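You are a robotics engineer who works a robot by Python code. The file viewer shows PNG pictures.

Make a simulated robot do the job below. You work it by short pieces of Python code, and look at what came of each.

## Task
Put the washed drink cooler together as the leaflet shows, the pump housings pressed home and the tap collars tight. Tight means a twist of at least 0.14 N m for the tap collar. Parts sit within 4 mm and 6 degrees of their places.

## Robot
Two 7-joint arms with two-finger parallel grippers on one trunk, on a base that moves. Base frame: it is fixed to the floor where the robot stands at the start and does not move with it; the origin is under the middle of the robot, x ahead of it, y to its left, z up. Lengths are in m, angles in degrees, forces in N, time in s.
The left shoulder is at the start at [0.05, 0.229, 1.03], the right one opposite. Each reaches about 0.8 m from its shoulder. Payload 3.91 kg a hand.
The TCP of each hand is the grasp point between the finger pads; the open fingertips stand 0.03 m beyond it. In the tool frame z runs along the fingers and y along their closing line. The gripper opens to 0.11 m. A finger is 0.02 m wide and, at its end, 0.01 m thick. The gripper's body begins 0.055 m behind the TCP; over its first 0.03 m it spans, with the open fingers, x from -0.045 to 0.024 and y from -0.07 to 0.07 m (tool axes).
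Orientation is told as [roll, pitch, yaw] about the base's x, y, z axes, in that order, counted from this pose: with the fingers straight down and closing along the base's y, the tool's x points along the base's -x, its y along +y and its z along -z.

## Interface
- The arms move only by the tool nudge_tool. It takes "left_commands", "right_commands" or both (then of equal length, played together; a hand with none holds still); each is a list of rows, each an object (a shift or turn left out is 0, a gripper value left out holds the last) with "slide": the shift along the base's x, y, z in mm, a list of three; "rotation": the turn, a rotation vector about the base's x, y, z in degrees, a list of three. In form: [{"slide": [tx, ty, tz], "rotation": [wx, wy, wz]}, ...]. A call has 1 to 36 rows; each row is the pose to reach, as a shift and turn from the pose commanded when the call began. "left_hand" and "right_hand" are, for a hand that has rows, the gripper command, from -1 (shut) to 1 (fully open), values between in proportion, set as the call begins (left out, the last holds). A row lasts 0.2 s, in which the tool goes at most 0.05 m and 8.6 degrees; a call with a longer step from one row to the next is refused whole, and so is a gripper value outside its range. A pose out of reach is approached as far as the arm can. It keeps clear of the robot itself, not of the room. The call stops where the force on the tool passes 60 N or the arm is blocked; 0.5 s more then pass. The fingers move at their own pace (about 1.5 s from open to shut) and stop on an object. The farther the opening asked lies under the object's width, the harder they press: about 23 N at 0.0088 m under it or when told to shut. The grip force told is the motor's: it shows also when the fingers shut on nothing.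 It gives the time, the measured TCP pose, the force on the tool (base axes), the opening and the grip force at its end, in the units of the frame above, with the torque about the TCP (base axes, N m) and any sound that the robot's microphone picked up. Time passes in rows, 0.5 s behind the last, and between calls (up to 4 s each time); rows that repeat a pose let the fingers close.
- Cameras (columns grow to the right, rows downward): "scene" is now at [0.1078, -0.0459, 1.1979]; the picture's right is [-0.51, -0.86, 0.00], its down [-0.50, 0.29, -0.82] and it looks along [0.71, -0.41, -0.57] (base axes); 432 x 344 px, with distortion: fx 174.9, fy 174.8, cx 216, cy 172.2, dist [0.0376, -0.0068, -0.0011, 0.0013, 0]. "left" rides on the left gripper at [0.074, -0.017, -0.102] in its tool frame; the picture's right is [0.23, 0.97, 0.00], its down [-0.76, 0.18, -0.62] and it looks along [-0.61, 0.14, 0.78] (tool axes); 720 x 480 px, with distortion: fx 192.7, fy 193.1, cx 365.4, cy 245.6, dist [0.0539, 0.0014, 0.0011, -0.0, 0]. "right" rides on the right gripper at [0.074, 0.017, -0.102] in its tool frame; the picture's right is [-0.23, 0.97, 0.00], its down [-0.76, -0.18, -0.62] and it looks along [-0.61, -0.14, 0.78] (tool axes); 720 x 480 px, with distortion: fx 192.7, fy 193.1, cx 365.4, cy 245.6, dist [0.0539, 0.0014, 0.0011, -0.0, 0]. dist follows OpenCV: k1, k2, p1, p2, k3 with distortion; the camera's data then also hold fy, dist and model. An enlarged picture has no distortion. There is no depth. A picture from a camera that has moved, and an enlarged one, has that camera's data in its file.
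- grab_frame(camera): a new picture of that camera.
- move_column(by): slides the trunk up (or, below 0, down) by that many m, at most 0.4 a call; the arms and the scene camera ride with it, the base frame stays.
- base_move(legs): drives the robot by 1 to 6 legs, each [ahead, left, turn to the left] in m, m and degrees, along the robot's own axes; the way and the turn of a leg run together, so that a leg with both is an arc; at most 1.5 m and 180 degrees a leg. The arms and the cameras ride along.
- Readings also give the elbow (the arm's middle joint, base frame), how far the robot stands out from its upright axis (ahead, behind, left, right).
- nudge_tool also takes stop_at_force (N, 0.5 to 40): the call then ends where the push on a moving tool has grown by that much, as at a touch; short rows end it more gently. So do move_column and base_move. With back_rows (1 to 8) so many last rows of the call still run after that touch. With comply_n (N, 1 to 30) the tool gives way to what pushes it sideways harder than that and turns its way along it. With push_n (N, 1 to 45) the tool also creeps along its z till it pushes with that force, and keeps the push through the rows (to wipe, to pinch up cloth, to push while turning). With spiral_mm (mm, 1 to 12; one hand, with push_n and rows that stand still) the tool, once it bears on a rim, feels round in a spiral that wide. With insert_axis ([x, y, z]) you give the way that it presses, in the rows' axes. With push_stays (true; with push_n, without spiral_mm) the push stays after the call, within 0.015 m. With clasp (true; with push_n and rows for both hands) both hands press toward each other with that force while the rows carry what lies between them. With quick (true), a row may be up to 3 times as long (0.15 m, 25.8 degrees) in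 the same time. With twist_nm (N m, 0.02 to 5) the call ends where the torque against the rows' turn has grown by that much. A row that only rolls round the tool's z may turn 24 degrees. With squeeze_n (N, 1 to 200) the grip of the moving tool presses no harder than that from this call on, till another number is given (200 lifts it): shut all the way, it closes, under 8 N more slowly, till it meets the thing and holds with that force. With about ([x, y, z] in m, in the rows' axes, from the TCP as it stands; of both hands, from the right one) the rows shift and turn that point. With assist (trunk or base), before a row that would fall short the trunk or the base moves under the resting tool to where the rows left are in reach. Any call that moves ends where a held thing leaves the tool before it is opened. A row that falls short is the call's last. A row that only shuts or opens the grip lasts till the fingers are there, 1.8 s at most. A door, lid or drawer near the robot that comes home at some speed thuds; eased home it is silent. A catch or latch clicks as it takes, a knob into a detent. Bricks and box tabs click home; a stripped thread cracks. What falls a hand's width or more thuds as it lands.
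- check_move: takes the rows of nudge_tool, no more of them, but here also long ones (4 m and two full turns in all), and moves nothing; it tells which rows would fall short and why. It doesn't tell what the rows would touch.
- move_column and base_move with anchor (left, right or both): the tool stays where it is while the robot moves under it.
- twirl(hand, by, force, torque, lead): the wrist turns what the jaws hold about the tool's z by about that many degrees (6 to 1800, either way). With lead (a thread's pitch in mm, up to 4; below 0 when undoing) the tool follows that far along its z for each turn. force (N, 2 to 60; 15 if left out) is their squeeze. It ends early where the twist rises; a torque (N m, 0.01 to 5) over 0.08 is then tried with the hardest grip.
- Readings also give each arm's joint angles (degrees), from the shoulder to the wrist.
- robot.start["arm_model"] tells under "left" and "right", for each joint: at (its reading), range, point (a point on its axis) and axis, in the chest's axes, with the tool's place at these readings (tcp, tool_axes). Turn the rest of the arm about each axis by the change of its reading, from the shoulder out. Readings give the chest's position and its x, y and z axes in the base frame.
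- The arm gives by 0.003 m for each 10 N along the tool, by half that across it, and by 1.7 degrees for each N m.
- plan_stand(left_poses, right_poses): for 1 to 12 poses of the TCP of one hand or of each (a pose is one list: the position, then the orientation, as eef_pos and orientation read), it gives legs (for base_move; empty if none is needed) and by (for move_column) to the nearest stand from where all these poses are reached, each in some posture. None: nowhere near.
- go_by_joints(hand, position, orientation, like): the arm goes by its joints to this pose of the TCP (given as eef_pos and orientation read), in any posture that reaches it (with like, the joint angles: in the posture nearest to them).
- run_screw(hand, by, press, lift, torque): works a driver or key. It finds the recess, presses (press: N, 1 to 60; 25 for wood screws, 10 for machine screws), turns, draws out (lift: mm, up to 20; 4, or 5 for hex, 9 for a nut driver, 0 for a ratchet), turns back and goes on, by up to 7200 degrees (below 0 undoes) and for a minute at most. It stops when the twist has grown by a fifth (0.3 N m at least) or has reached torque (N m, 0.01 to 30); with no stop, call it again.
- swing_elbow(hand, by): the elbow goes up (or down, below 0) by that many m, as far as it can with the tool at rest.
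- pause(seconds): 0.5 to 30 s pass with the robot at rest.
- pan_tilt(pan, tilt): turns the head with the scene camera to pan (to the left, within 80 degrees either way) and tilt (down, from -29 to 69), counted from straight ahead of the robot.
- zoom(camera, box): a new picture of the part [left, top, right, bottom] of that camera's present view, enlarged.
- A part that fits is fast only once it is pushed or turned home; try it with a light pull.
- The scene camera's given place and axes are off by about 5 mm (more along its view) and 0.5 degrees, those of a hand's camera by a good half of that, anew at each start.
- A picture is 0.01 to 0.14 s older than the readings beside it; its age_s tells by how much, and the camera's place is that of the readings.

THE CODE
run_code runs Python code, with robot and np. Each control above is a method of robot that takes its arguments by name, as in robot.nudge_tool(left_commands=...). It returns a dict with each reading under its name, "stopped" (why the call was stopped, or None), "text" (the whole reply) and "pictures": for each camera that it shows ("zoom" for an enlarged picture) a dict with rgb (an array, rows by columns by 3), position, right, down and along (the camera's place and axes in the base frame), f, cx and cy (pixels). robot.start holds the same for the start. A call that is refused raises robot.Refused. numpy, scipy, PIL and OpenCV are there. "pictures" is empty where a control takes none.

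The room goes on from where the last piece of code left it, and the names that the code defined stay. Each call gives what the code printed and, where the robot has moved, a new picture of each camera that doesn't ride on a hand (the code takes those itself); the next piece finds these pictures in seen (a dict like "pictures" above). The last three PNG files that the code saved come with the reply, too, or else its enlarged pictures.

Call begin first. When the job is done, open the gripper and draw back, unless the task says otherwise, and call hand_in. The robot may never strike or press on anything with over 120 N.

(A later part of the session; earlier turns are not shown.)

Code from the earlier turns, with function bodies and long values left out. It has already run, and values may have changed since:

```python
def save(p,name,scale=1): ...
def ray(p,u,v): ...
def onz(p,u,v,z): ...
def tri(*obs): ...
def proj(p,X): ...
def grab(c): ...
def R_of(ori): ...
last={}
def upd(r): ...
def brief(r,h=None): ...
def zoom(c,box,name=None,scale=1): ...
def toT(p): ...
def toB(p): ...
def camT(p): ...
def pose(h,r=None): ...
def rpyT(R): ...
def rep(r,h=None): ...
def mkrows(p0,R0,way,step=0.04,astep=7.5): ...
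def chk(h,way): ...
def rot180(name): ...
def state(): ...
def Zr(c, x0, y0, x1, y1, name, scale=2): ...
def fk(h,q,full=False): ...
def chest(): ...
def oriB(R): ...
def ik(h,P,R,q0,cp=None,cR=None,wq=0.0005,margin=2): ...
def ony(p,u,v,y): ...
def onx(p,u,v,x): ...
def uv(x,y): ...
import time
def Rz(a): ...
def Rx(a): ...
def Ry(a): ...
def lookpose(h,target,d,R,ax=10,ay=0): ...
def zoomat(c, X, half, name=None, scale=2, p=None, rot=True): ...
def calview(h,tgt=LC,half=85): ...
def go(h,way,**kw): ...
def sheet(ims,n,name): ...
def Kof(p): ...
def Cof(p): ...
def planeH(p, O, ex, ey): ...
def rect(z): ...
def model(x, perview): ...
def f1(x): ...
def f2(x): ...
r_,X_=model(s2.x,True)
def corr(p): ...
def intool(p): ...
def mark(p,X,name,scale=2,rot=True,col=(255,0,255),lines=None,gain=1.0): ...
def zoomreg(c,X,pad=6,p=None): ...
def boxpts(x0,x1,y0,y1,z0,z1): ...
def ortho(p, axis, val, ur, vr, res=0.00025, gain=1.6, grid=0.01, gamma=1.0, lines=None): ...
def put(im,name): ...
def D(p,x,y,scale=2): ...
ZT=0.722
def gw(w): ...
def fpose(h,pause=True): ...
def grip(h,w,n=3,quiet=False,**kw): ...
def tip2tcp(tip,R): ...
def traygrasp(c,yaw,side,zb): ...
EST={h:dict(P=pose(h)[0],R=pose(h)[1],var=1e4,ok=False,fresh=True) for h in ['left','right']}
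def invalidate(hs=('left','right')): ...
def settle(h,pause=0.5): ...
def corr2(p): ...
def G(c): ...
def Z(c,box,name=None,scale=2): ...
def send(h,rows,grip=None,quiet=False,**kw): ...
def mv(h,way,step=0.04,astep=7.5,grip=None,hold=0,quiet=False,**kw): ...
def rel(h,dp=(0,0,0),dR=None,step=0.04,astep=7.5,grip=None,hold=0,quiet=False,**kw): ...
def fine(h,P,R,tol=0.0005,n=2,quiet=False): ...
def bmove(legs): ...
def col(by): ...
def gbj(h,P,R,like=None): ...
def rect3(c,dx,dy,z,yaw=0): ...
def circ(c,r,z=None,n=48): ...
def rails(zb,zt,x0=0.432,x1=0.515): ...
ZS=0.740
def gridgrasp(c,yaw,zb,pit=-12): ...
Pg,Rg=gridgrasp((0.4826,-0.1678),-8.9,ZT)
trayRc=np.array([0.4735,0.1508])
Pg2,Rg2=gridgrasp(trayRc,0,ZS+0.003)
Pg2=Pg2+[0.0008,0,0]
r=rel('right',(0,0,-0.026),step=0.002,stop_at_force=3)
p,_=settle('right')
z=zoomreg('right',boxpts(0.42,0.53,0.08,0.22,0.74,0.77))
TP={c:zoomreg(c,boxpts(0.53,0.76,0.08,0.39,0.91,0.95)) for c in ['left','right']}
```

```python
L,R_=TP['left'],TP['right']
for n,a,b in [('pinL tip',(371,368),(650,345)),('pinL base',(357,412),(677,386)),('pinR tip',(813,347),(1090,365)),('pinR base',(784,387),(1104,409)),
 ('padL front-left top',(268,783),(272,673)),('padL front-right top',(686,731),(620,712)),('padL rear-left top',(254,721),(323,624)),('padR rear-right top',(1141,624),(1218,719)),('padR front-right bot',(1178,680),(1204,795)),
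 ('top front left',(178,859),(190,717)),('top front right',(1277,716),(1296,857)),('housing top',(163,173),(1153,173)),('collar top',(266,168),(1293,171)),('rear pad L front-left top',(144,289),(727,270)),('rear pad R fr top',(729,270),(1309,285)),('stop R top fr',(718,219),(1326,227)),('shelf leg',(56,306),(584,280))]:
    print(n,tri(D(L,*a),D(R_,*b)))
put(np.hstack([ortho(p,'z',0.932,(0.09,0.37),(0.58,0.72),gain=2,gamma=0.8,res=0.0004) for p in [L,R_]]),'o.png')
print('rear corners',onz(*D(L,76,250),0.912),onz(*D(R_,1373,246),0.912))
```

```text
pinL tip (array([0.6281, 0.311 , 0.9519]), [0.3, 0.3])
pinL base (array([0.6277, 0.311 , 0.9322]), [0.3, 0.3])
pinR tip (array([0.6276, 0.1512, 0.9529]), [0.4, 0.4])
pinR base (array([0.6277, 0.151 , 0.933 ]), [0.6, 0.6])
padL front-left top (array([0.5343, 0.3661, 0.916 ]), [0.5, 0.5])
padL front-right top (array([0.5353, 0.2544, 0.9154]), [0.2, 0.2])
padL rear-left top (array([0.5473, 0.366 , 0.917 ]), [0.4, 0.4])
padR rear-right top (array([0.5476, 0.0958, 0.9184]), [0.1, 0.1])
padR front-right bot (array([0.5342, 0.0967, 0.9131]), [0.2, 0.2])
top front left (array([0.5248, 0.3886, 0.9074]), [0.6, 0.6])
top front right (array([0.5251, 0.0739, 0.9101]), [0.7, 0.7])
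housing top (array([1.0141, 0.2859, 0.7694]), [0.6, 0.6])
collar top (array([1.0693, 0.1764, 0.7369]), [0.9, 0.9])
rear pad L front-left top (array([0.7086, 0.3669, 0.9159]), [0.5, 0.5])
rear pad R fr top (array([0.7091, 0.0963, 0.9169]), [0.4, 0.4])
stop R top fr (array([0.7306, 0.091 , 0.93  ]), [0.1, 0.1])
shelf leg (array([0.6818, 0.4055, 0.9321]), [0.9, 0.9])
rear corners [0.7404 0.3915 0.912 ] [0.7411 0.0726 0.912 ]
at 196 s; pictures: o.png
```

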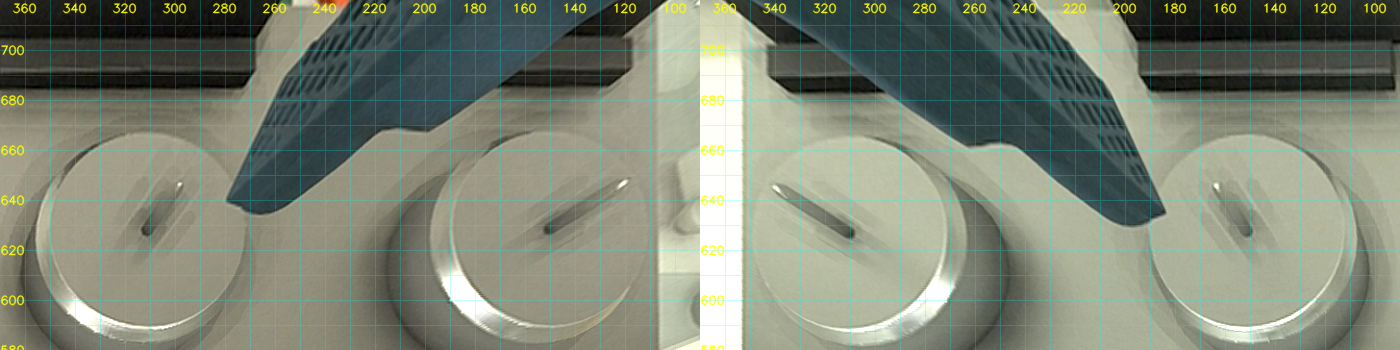

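```python
pinL=np.array([0.6278,0.3110]); pinR=np.array([0.6277,0.1510]); YC=0.231
bmove([[0.13,0,0]])
go('left',((0.80,0.27,1.06),R_of([0,0,-20])),quiet=True)
settle('left'); print(last['left_joint angles'])
F1=zoomreg('left',boxpts(0.75,1.1,0.05,0.42,0.72,0.73))
F1b=zoomreg('left',boxpts(0.75,0.88,0.22,0.40,0.72,0.745))
put(np.hstack([ortho(F1,'z',0.731,(-0.1,0.50),(0.72,1.16),gain=1.8,gamma=0.8,res=0.0005,grid=0.02)]),'o.png')
put(ortho(F1b,'z',0.731,(0.2,0.42),(0.74,0.9),gain=1.8,gamma=0.8,res=0.0002),'o2.png')
mark(G('left'),None,'left.png');
```

```text
base [0.1802 0.2386 1.2411] heading -0.4 None
[86.6, -5.1, -73.7, 29.0, 73.8, -94.8, 13.4]
at 200 s; pictures: scene, o.png, o2.png, left.png
```

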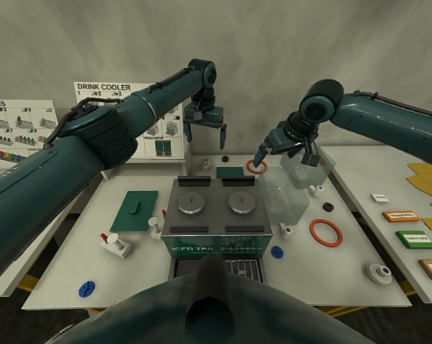

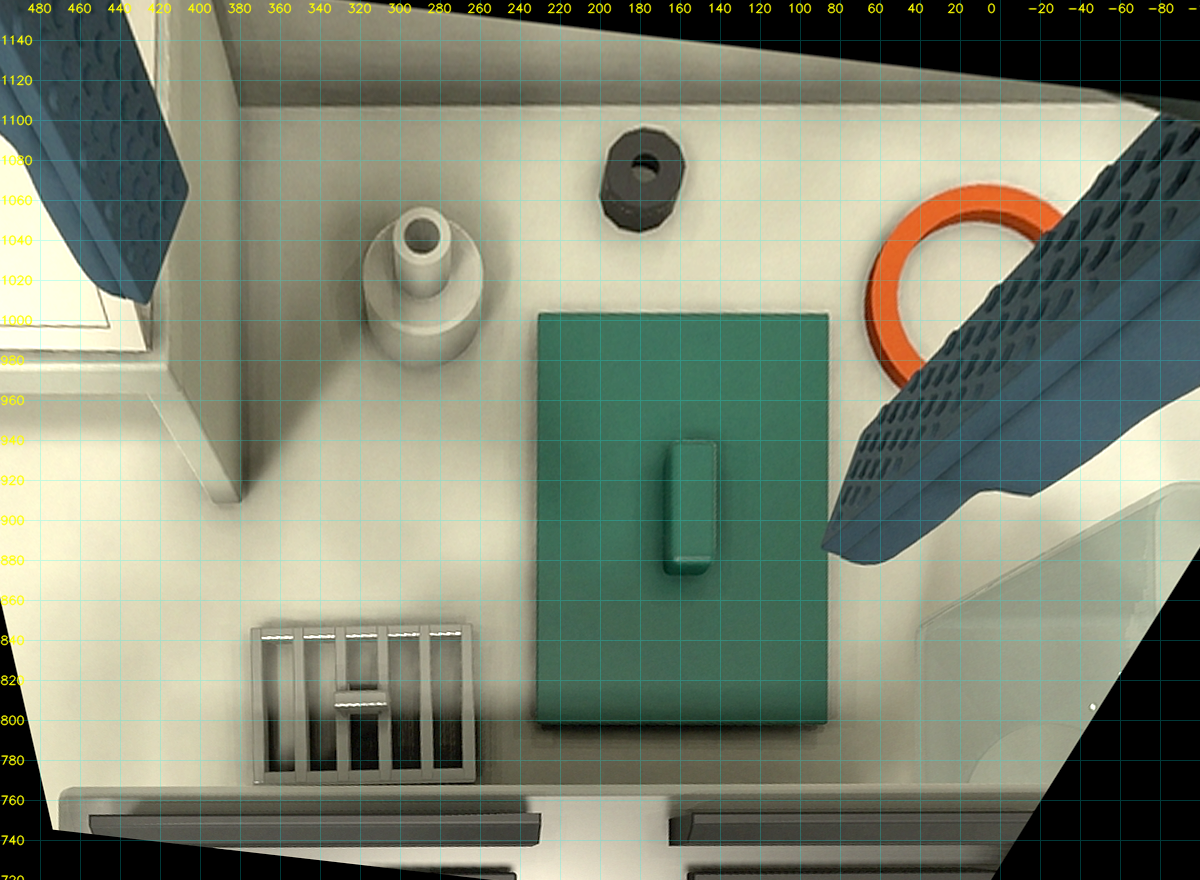

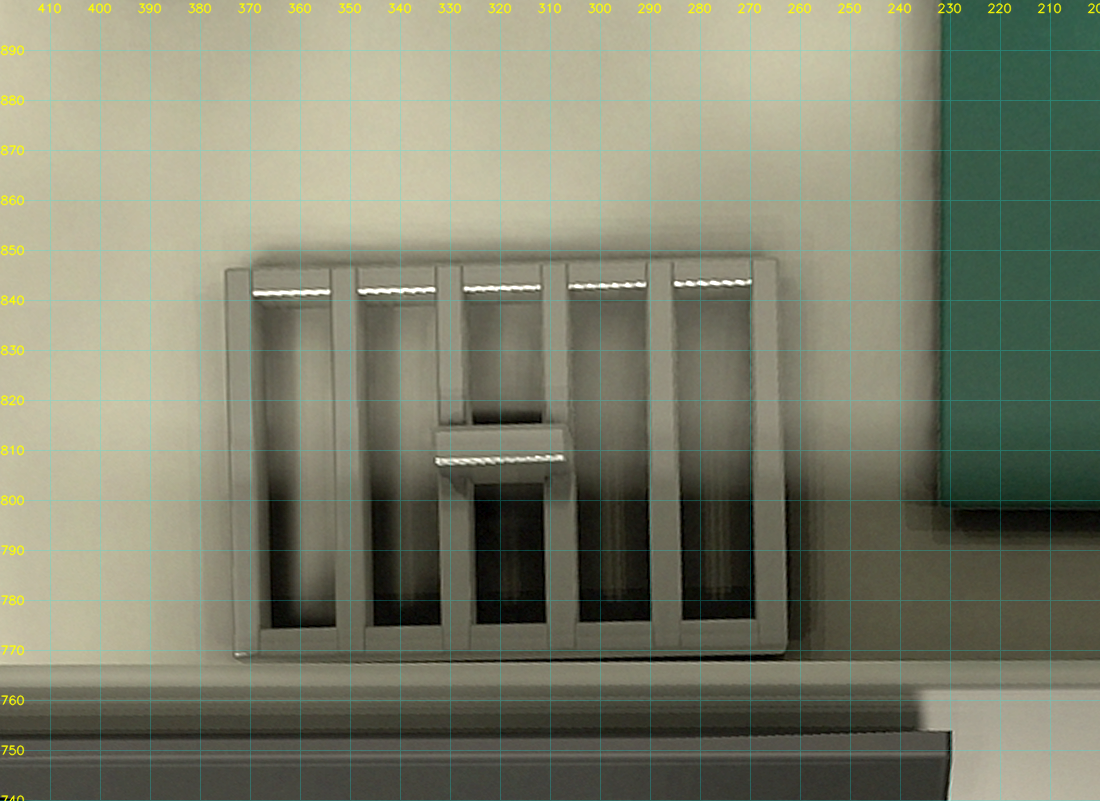

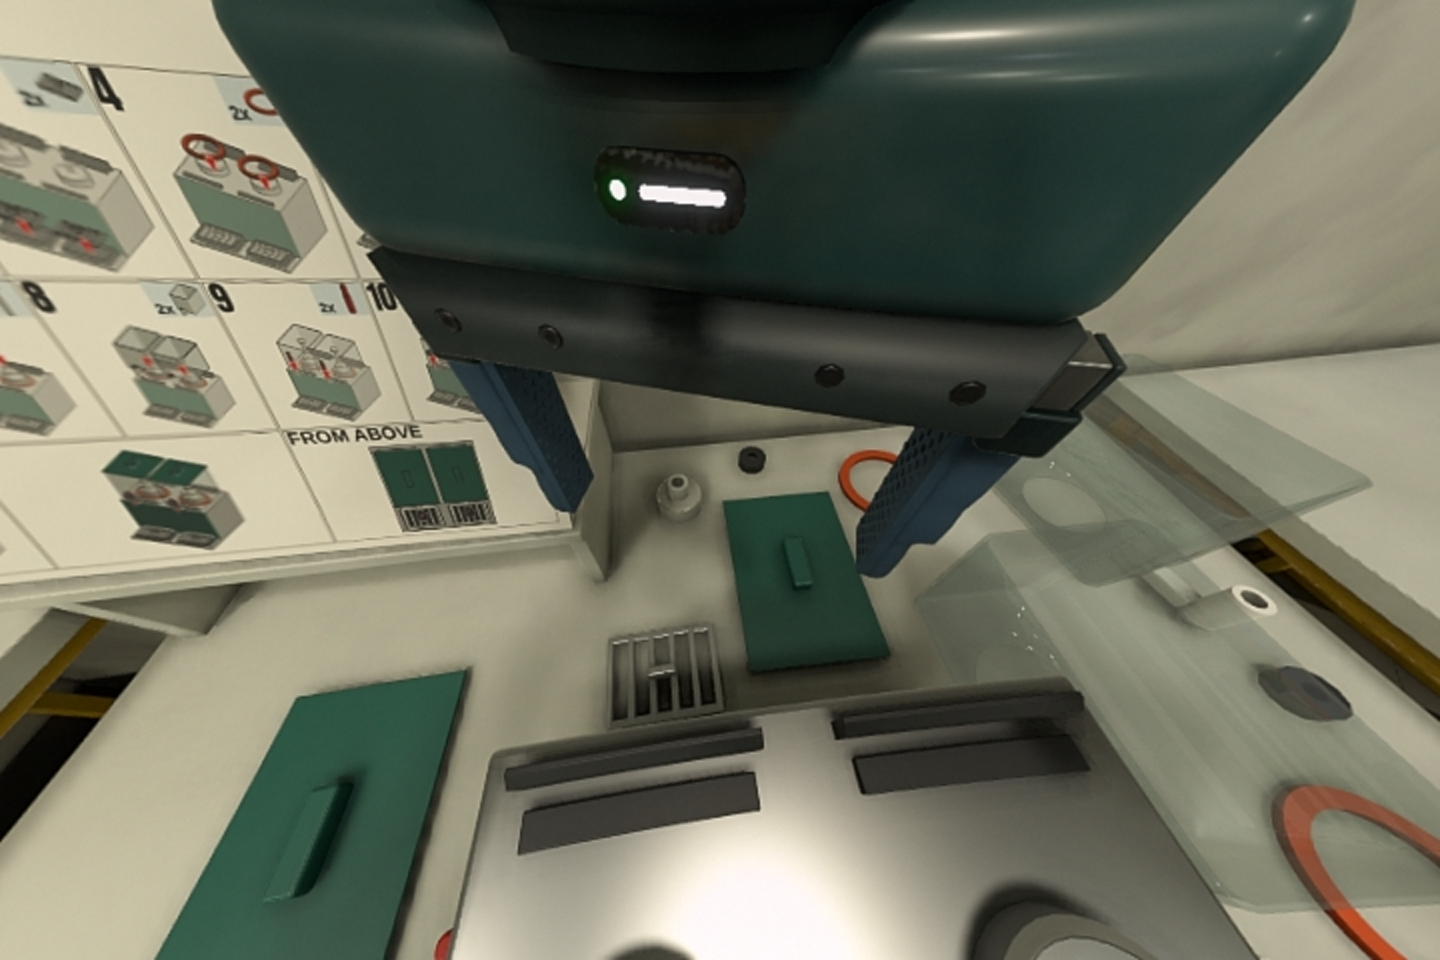

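```python
go('left',((0.66,0.33,1.08),R_of([0,0,0])),grip=gw(0.03),quiet=True)
go('right',((0.62,0.02,1.26),R_of([0,-60,80])),quiet=True)
settle('left');settle('right')
Pl,Rl=EST['left']['P'],EST['left']['R']; print(Pl,rpyT(Rl),last['left_joint angles'],toT(last['left_elbow']))
upd(robot.pan_tilt(pan=15,tilt=15)); state()
h1=zoomreg('right',boxpts(0.52,0.76,0.33,0.33,1.03,1.35)); h2=zoomreg('scene',boxpts(0.66,0.66,0.2,0.5,1.03,1.35))
def inframe(p,P,R):
    q=dict(p); q['position']=R.T@(p['position']-P)
    for k in ['right','down','along']: q[k]=R.T@p[k]
    return q
print(h1['position'],h2['position'])
put(np.hstack([ortho(inframe(h1,Pl,np.eye(3)),'y',0,(-0.16,0.12),(-0.05,0.28),res=0.0004,gain=2.5,gamma=0.8),ortho(inframe(h2,Pl,np.eye(3)),'x',0,(-0.14,0.14),(-0.05,0.28),res=0.0004,gain=2.5,gamma=0.8)]),'o.png')
mark(G('right'),None,'right.png');
```

```text
[0.6605 0.3292 1.0794] [0.01   0.2335 0.0973] [81.9, 26.4, -74.7, 92.3, 83.2, -101.9, 64.7] [0.5149 0.588  1.2075]
[ 0.5779 -0.0966  1.247 ] [0.3072 0.2629 1.4431]
at 207 s; pictures: scene, o.png, right.png
```

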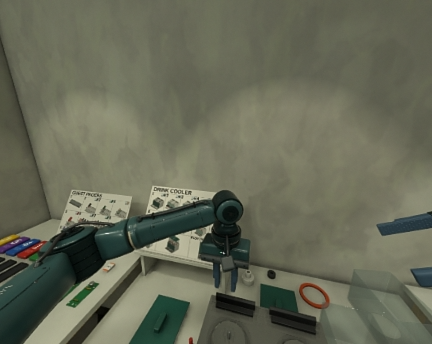

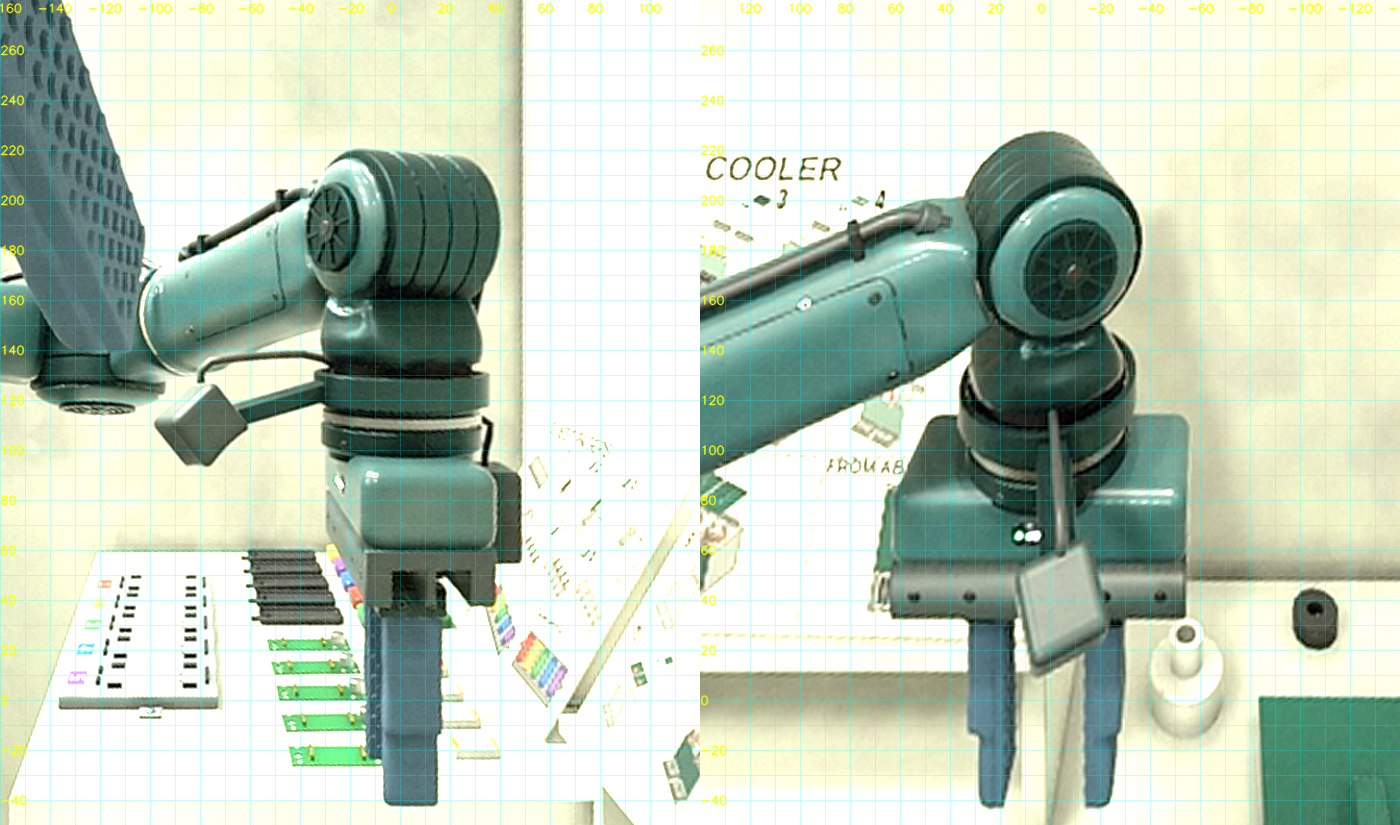

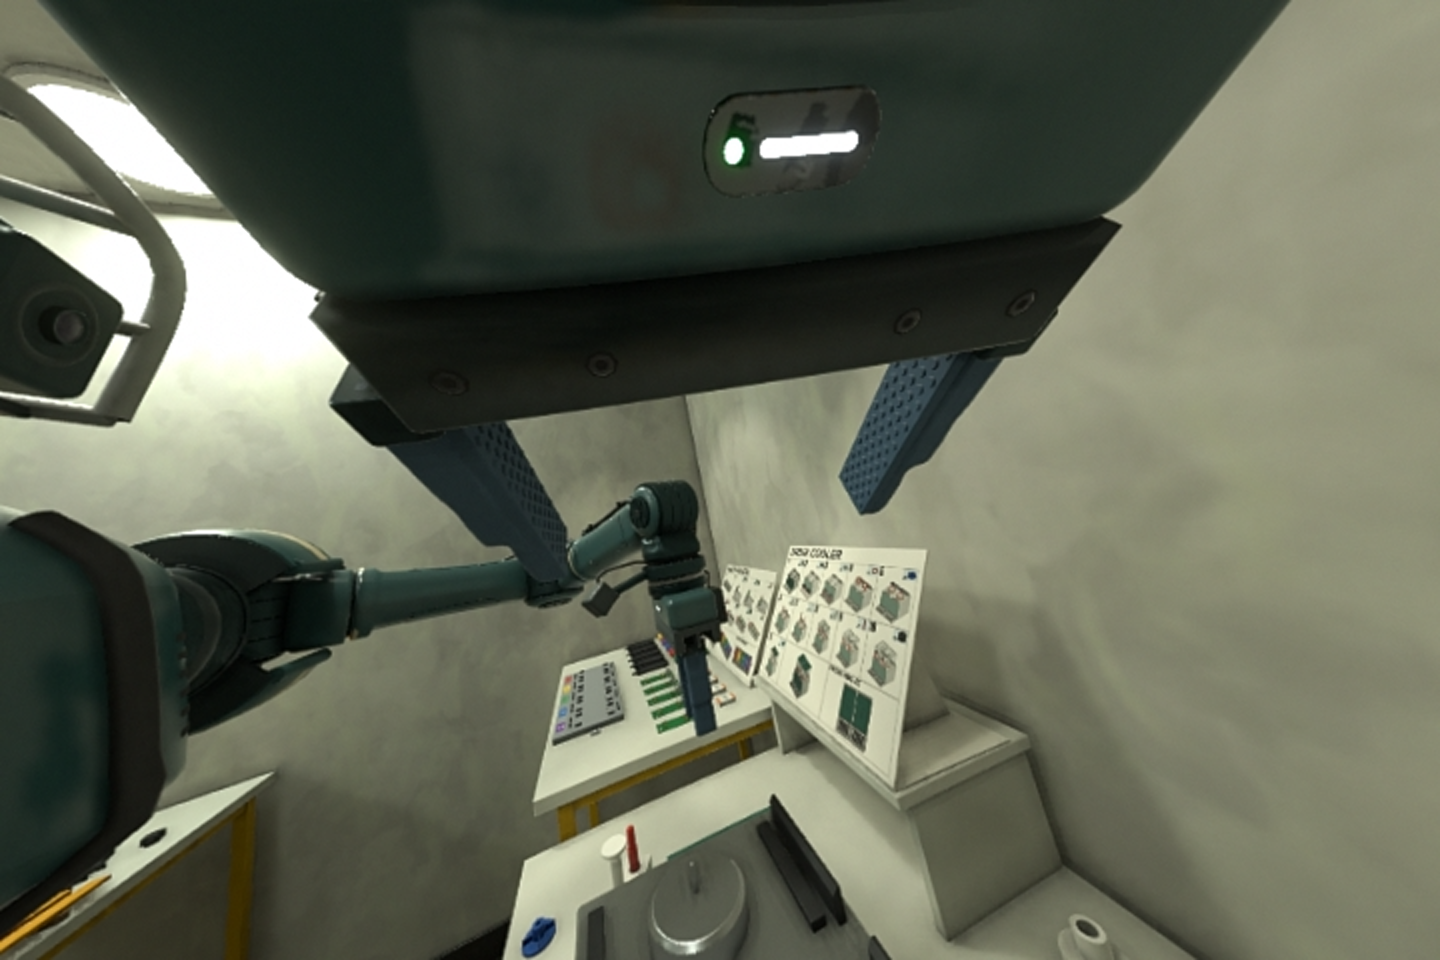

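```python
Rw=G('right')
ap=np.array([0.978,0.416,0.731]); u,v=proj(F1,ap)[0]
print('shelf corner',tri((F1,u,v),D(Rw,895,797)))
print('leaflet pts',X_[[np.argmin(X_[:,2]),np.argmax(X_[:,2]),np.argmin(X_[:,1])]])
go('right',[((0.62,-0.05,1.1),R_of([0,-20,20])),((0.66,-0.12,1.05),R_of([0,-10,0]))],quiet=True)
go('left',((0.6,0.6,1.05),R_of([0,-10,0])),quiet=True,grip=1)
upd(robot.pan_tilt(pan=0,tilt=45))
settle('left');settle('right')
Ww={c:G(c) for c in ['left','right','scene']}
mark(Ww['left'],None,'left.png');mark(Ww['right'],None,'right.png');mark(Ww['scene'],None,'scene.png',3);
```

```text
shelf corner (array([0.889 , 0.3701, 0.8786]), [0.7, 0.7])
leaflet pts [[0.8914 0.7896 0.8856]
 [1.058  0.7993 1.1739]
 [0.9194 0.3784 0.9429]]
at 214 s; pictures: scene, left.png, right.png, scene.png
```

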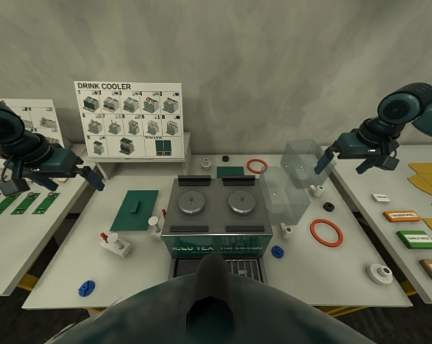

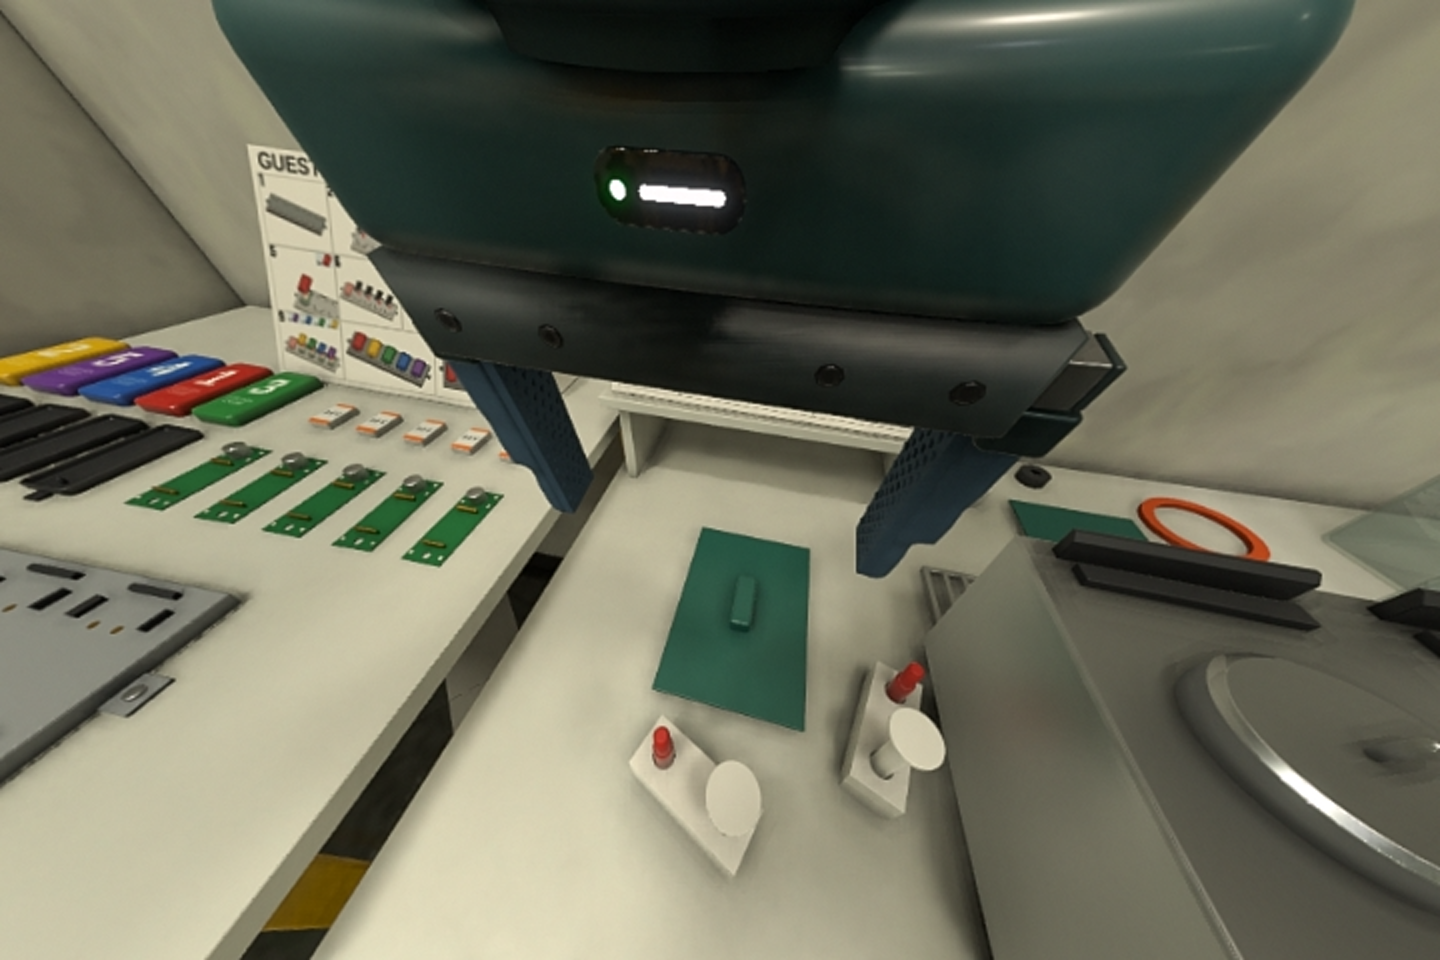

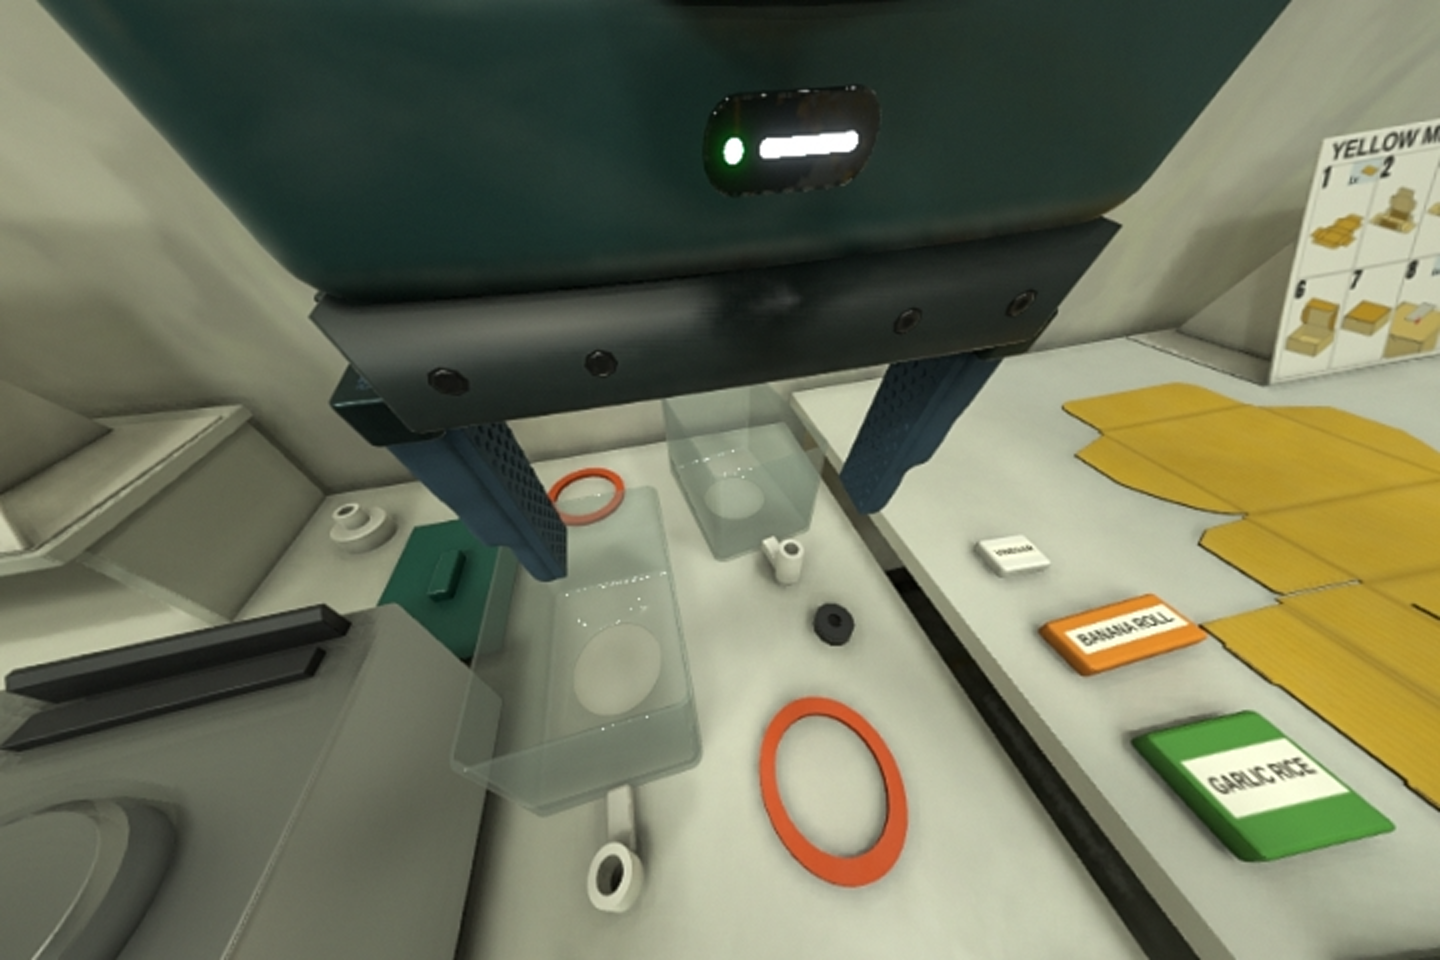

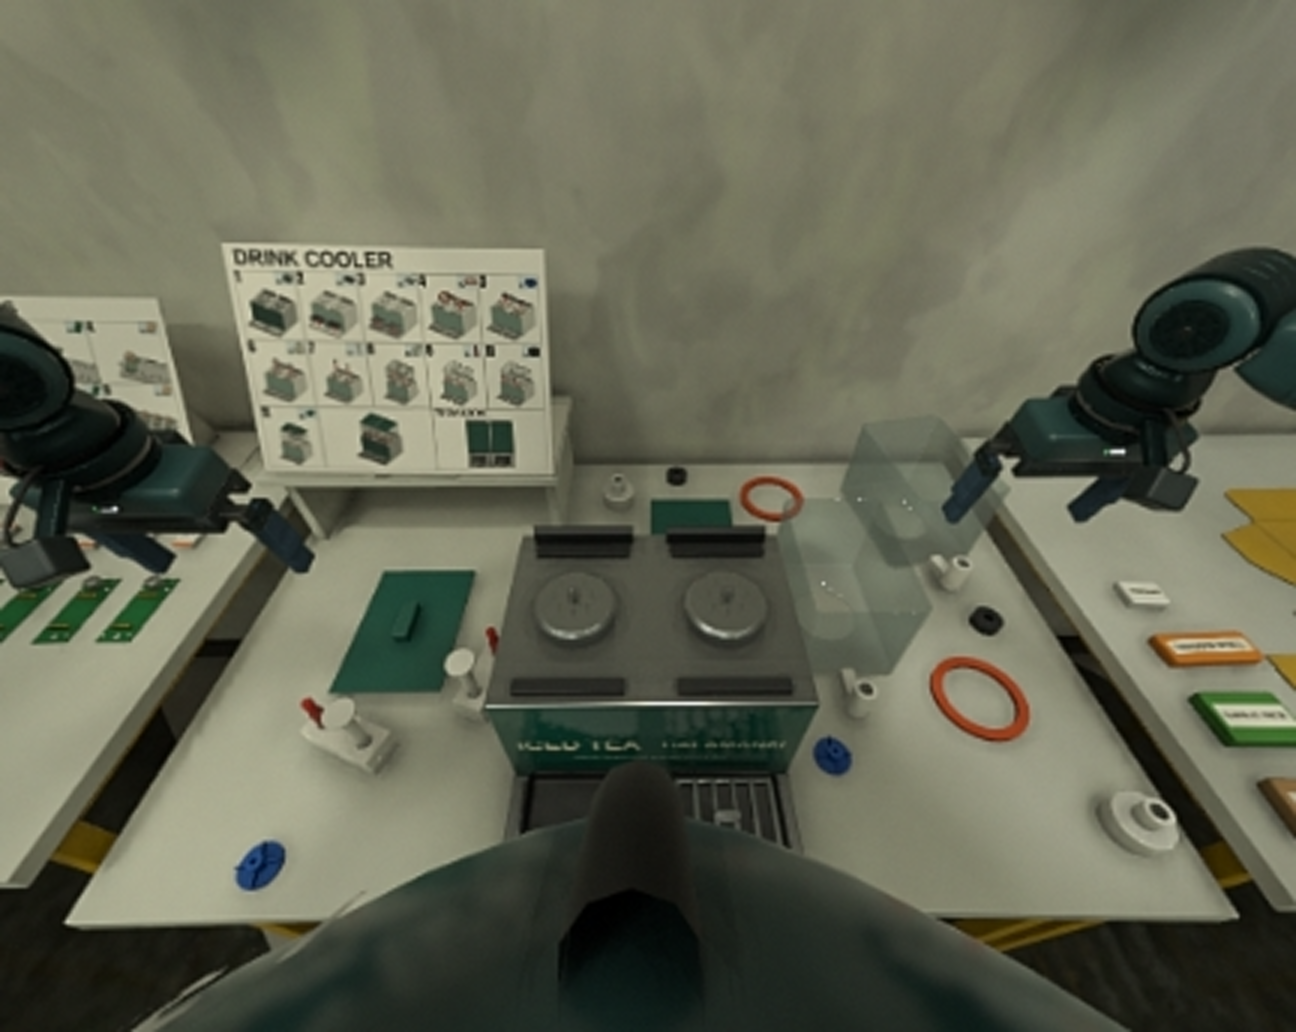

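```python
L,R_,S_=Ww['left'],Ww['right'],Ww['scene']
for n,a,b in [('tubeA cap',(733,797),(339,712)),('pistonA',(662,734),(307,703)),('tubeB cap',(916,739),(459,662)),('pistonB',(916,668),(490,632)),('lid1 handle',(743,600),(405,619)),('lid1 fl',(653,688),(332,691)),('lid1 fr',(804,729),(439,691)),('lid1 rr',(809,548),(475,570)),('pcb',(402,557),(97,640))]:
    print(n,tri(D(L,*a),D(S_,*b,3)))
for n,a,b in [('bowl1 top fr',(700,762),(931,607)),('bowl1 top rr',(655,487),(866,499)),('tap1',(612,875),(866,690)),('tap2',(793,548),(961,563)),('collar',(835,621),(988,618)),('vinegar',(1015,552),(1143,590)),('rtable rear',(792,393),(963,437))]:
    print(n,tri(D(R_,*a),D(S_,*b,3)))
print('table corners',onz(*D(S_,67,921,3),ZT),onz(*D(S_,1238,915,3),ZT))
print('left table',onz(*D(S_,26,884,3),0.83),'right table',onz(*D(S_,1296,910,3),0.78))
print('gaskets',onz(*D(S_,980,698,3),0.73),onz(*D(S_,771,498,3),0.73))
print('bowl2 top',[onz(*D(S_,*xy,3),0.86).round(3) for xy in [(866,422),(940,415),(1012,487),(915,500)]])
```

```text
tubeA cap (array([0.5554, 0.5694, 0.8338]), [0.6, 0.6])
pistonA (array([0.5794, 0.6243, 0.8089]), [0.5, 0.5])
tubeB cap (array([0.6138, 0.4562, 0.8333]), [0.5, 0.5])
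pistonB (array([0.6722, 0.4375, 0.8083]), [1.1, 1.1])
lid1 handle (array([0.731 , 0.5835, 0.7493]), [0.9, 0.9])
lid1 fl (array([0.6322, 0.6532, 0.7295]), [1.6, 1.6])
lid1 fr (array([0.6306, 0.5113, 0.7328]), [0.5, 0.5])
lid1 rr (array([0.835 , 0.5118, 0.7318]), [1.1, 1.1])
pcb (array([0.6569, 0.9017, 0.8213]), [0.5, 0.5])
bowl1 top fr (array([ 0.6333, -0.0907,  0.8941]), [14.7, 14.7])
bowl1 top rr (array([ 0.8869, -0.1003,  0.8345]), [2.2, 2.2])
tap1 (array([ 0.6064, -0.0334,  0.7759]), [0.6, 0.6])
tap2 (array([ 0.8156, -0.2421,  0.7676]), [1.8, 1.8])
collar (array([ 0.7383, -0.2604,  0.7366]), [1.3, 1.3])
vinegar (array([ 0.7284, -0.4181,  0.8179]), [0.7, 0.7])
rtable rear (array([ 1.1059, -0.3574,  0.7865]), [3.8, 3.8])
table corners [0.3993 0.8128 0.722 ] [ 0.3989 -0.3499  0.722 ]
left table [0.409  0.7739 0.83  ] right table [ 0.3941 -0.3534  0.78  ]
gaskets [ 0.6201 -0.197   0.73  ] [1.0063 0.0071 0.73  ]
bowl2 top [array([ 1.058, -0.143,  0.86 ]), array([ 1.077, -0.276,  0.86 ]), array([ 0.887, -0.307,  0.86 ]), array([ 0.86 , -0.155,  0.86 ])]
at 214 s; pictures: none, as the robot has not moved
```

```python
OBS={ 'cooler':(0.523,0.741,0.071,0.391,0.72,0.917),'stops':(0.724,0.741,0.088,0.374,0.9,0.94),
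 'domeL':(0.585,0.671,0.268,0.354,0.9,0.953),'domeR':(0.585,0.671,0.108,0.194,0.9,0.953),
 'trays':(0.42,0.523,0.071,0.391,0.72,0.768),'table':(0.399,1.11,-0.35,0.815,0.69,0.722),
 'shelf':(0.888,1.12,0.369,0.83,0.72,0.885),'leaf1':(0.90,1.12,0.375,0.81,0.88,0.98),'leaf2':(0.935,1.12,0.375,0.81,0.98,1.08),'leaf3':(0.99,1.12,0.375,0.81,1.08,1.19),
 'ltable':(0.40,1.12,0.80,2.0,0.70,0.845),'rtable':(0.39,1.12,-2,-0.348,0.70,0.82),'wall':(1.12,2,-2,2,0,3),
 'bowl1':(0.645,0.855,-0.105,0.045,0.72,0.875),'tap1':(0.59,0.65,-0.05,-0.015,0.72,0.78),'bowl2':(0.845,1.08,-0.31,-0.12,0.72,0.875),'tap2':(0.8,0.86,-0.26,-0.22,0.72,0.78),
 'tubeA':(0.535,0.595,0.55,0.635,0.72,0.835),'tubeB':(0.595,0.685,0.425,0.475,0.72,0.835),
 'lid1':(0.63,0.836,0.51,0.656,0.72,0.732),'lid1h':(0.70,0.762,0.571,0.595,0.72,0.752),'lid2':(0.798,1.004,0.085,0.232,0.72,0.732),'lid2h':(0.87,0.932,0.146,0.171,0.72,0.752),
 'housR':(0.45,0.515,-0.32,-0.255,0.72,0.77),'housF':(0.984,1.044,0.256,0.316,0.72,0.77)}
def handpts(h,w=0.04):
    s=-1 if h=='left' else 1
    hw=max(0.056,w/2+0.02); P=[]
    for z in (-0.058,-0.08,-0.097):
        for y in np.linspace(-hw+.003,hw-.003,5):
            for x in (-0.03,0.022): P.append((x,y,z,0.003))
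        for y in (-0.03,0,0.03): P.append((-0.044,y,z,0.003))
    for z in (-0.11,-0.135,-0.16): P.append((0,0,z,0.035))
    P+= [(0,0,-0.19,0.043),(0.082,s*0.012,-0.11,0.021),(0.05,s*0.007,-0.122,0.012)]
    for sy in(-1,1):
        for z in (-0.045,-0.025,-0.005): P.append((0,sy*(w/2+0.008),z,0.012))
    return np.array(P)
def armpts(h,q,cp,cR,w=0.04):
    P,R,pts,axs=fk(h,q,True); hp=handpts(h,w)
    X=[P+hp[:,:3]@R.T]; r=[hp[:,3]]
    sh,el,wr=pts[1],pts[3],pts[5]
    t=np.linspace(0,1,13)[:,None]
    X+=[sh+(el-sh)*t,el+(wr-el)*t,sh[None],el[None]]; r+=[np.full(13,0.047),np.linspace(0.045,0.036,13),[0.085],[0.058]]
    return cp+np.vstack(X)@cR.T,np.concatenate(r)
def clear(X,r,skip=()):
    best=(9,None)
    for n,b in OBS.items():
        if n in skip: continue
        lo=np.array(b[0::2]);hi=np.array(b[1::2]); d=np.maximum(lo-X,X-hi)
        dd=np.where((d<0).all(1),d.max(1),np.linalg.norm(np.maximum(d,0),axis=1))-r
        i=dd.argmin()
        if dd[i]<best[0]: best=(round(float(dd[i]),4),n,int(i))
    return best
def nowclear(h,skip=()):
    cp,cR=chest(); return clear(*armpts(h,last[h+'_joint angles'],cp,cR,last[h+'_gripper_width']),skip)
def iks(h,P,R,cp,cR,w=0.04,skip=(),flip=(1,-1),els=(-110,-80,-50,-20),show=3):
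    out=[]
    for j3 in els:
      for f in flip:
        for j7 in (-90,90):
          q0=[60 if j3>-60 else 90,50,j3,60,90*f,-70*f,j7]
          q,e,ea=ik(h,P,R,q0,cp,cR)
          if e<0.001 and ea<0.5:
              c=clear(*armpts(h,q,cp,cR,w),skip); el=cp+cR@fk(h,q,True)[2][3]
              if not any(np.abs(q-o[1]).max()<8 for o in out): out.append((c,q,el))
    out.sort(key=lambda o:-o[0][0])
    for o in out[:show]: print('   ',o[0],np.round(o[1]),o[2].round(3))
    return out
print(nowclear('left'),nowclear('right'))
def standT(x,y,hd,H): return np.array([x,y,H]),Rz(hd)
t0=time.time()
for name,tip,R,stand,skip in [
 ('collar',(1.069+0.005,0.176,0.729),R_of([0,-33,0]),(0.19,0.15,85,1.14),()),
 ('housing',(1.014+0.005,0.286,0.752),R_of([0,-20,10]),(0.19,0.15,85,1.14),('housF',)),
 ('gasket',(1.006,0.058,0.727),R_of([0,-25,0]),(0.19,0.15,85,1.14),()),
 ('grid',(0.8083,0.3188,0.735),R_of([0,-8,180]),(0.19,0.15,85,1.26),()),
 ('lid',(0.901,0.1585,0.736),R_of([0,-5,0]),(0.19,0.15,85,1.2),('lid2h',))]:
    print(name); iks('right',tip2tcp(tip,R),R,*standT(*stand),skip=skip)
print(time.time()-t0)
```

```text
(0.1897, 'cooler', 47) (0.1677, 'bowl1', 50)
collar
    (0.0244, 'table', 50) [  46.   89. -128.   46.  154.  -12.   17.] [0.732 0.161 1.115]
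    (0.0244, 'table', 50) [  47.   89. -128.   46.  -26.   12. -163.] [0.732 0.161 1.115]
    (0.0244, 'table', 50) [  39.   89. -120.   46.  -27.   12. -162.] [0.732 0.16  1.115]
housing
    (0.0281, 'shelf', 8) [  76.   93. -125.   54.  110.  -36.   34.] [0.731 0.148 1.129]
    (0.0281, 'shelf', 8) [  81.   94. -129.   54.  -71.   36. -146.] [0.731 0.147 1.128]
    (0.0281, 'shelf', 8) [  61.   93. -112.   54.  112.  -35.   34.] [0.732 0.151 1.132]
gasket
    (0.0095, 'bowl1', 43) [  84.  114. -145.   60.  -59.   19. -160.] [0.698 0.037 1.136]
    (0.0095, 'bowl1', 43) [  34.   97. -134.   60.   49.   17.  127.] [0.728 0.127 1.153]
    (0.0095, 'bowl1', 43) [ 100.  124. -137.   60.  -88.   31. -151.] [0.672 0.    1.097]
grid
    (0.033, 'cooler', 12) [  49.   80. -114.   65.  134.  -36. -137.] [0.728 0.202 1.207]
    (0.033, 'cooler', 12) [  39.   81. -102.   65.  130.  -37. -135.] [0.728 0.194 1.203]
    (0.033, 'cooler', 12) [  49.   80. -114.   65.  -46.   36.   43.] [0.728 0.202 1.207]
lid
    (0.0269, 'lid2', 47) [  38.   98. -117.   71.  -27.   23. -164.] [0.729 0.131 1.213]
    (0.0269, 'lid2', 50) [  86.  107. -145.   71.  116.  -33.   36.] [0.714 0.073 1.19 ]
    (0.0269, 'lid2', 50) [  86.  107. -145.   71.  -64.   32. -144.] [0.714 0.073 1.19 ]
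16.592405319213867
at 214 s; pictures: none, as the robot has not moved
```

```python
go('right',((0.69,-0.2,0.96),R_of([0,0,0])),quiet=True); settle('right'); print(nowclear('right'))
g1=zoomreg('right',boxpts(0.55,0.77,-0.29,-0.13,0.72,0.74))
g1s=zoomreg('scene',boxpts(0.55,0.77,-0.29,-0.13,0.72,0.74))
put(np.hstack([ortho(g1,'z',0.7285,(-0.27,-0.13),(0.55,0.69),res=0.0002,gain=1.5),ortho(g1,'z',0.738,(-0.33,-0.19),(0.66,0.80),res=0.0002,gain=2.5,gamma=0.7)]),'o.png')
print(g1['position'])
mark(g1s,None,'s.png',3,gain=1.6,lines=[circ((0.620,-0.197),0.057,0.7285)]);
```

```text
(0.0828, 'bowl1', 50)
[ 0.6172 -0.1797  1.0591]
at 216 s; pictures: scene, o.png, s.png
```

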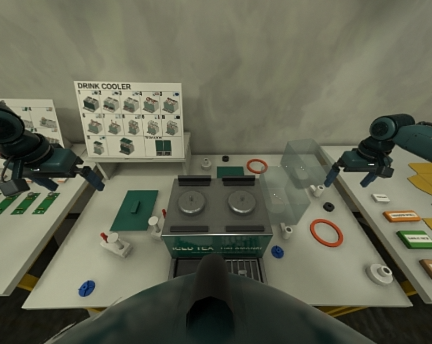

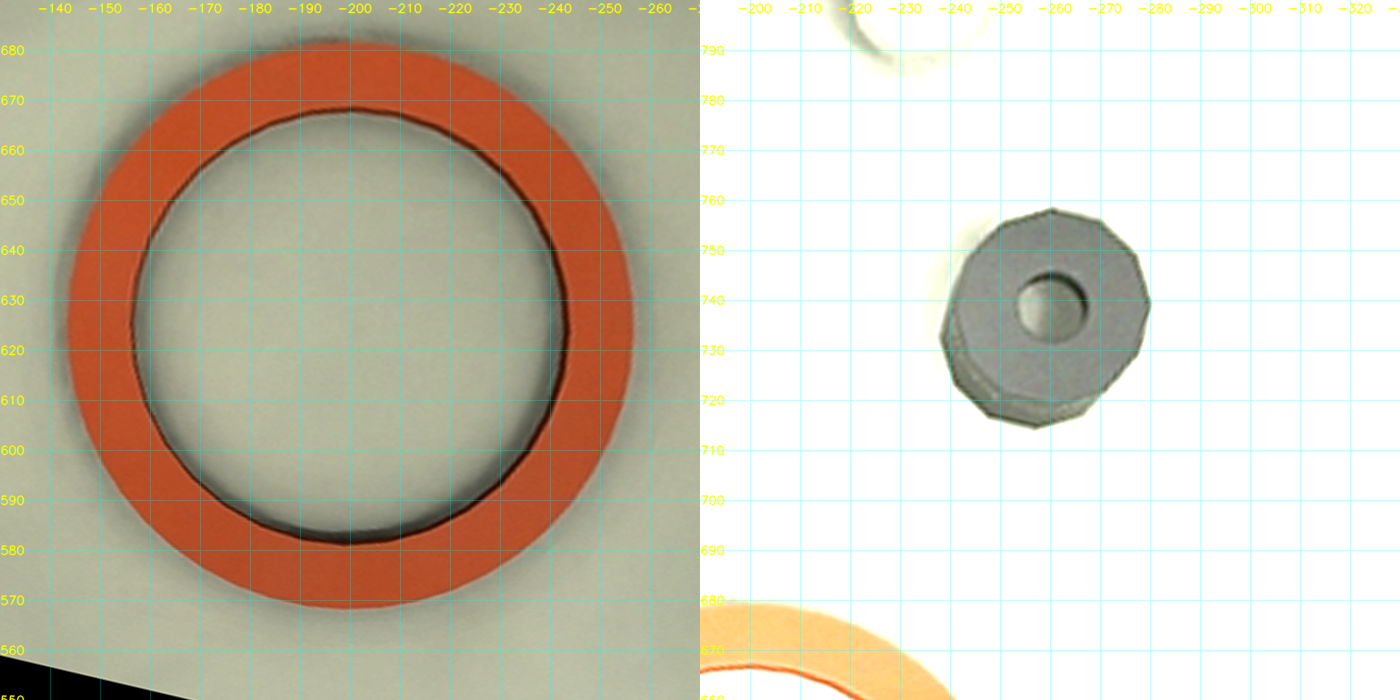

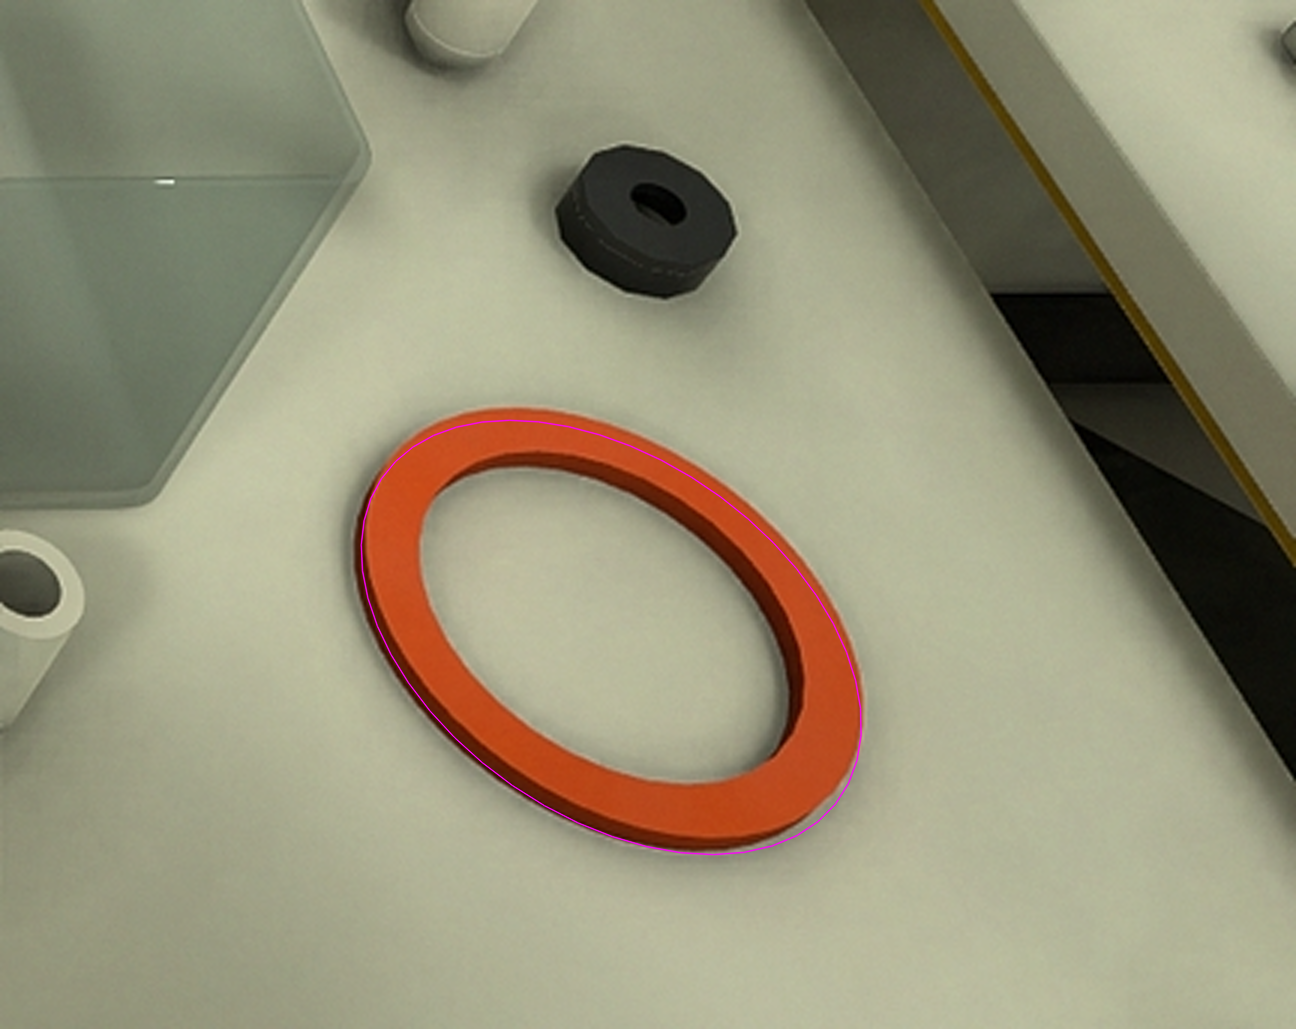

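```python
go('right',((0.58,-0.05,1.15),R_of([0,-15,10])),quiet=True,grip=gw(0.045))
go('left',((0.55,0.5,1.15),R_of([0,-15,-10])),quiet=True)
bmove([[-0.13,-0.09,0]])
bmove([[0,0,85]])
def sidestep(dx):
    # move the base by dx along the table frame's X
    cR=chest()[1]; d=cR.T@np.array([dx,0,0]); t0=last['t']; r=bmove([[float(d[0]),float(d[1]),0]]); print('  took',round(r['t']-t0,1)); return r
def basegoto(x,y):
    cp,cR=chest(); d=cR.T@np.array([x-cp[0],y-cp[1],0]); t0=last['t']; r=bmove([[float(d[0]),float(d[1]),0]]); print('  took',round(r['t']-t0,1)); return r
basegoto(0.09,0.15); sidestep(0.03); sidestep(0.03); print(last['stands out'])
upd(robot.pan_tilt(pan=-70,tilt=45)); rep(state())
```

```text
base [0.0507 0.1495 1.2406] heading -0.5 None
base [0.0492 0.1492 1.2399] heading 86.1 None
base [0.0923 0.1497 1.2408] heading 86.1 None
  took 1.4
base [0.1202 0.1509 1.2413] heading 86.1 None
  took 1.2
base [0.1487 0.151  1.2402] heading 86.1 None
  took 1.2
[0.433, 0.295, 0.581, 0.582]
left T [-0.0872  0.5356  1.1512] rpy [  0.  -15.   76.9] F [-0.7  0.3  0.1] M [ 0.03 -0.01 -0.01] w 0.11 g 0.1
right T [0.4628 0.5336 1.1504] rpy [  0.2 -15.1  96.4] F [-0.5  0.3  0.1] M [-0.01 -0.01  0.01] w 0.0448 g 0.1
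at 231 s; pictures: scene
```

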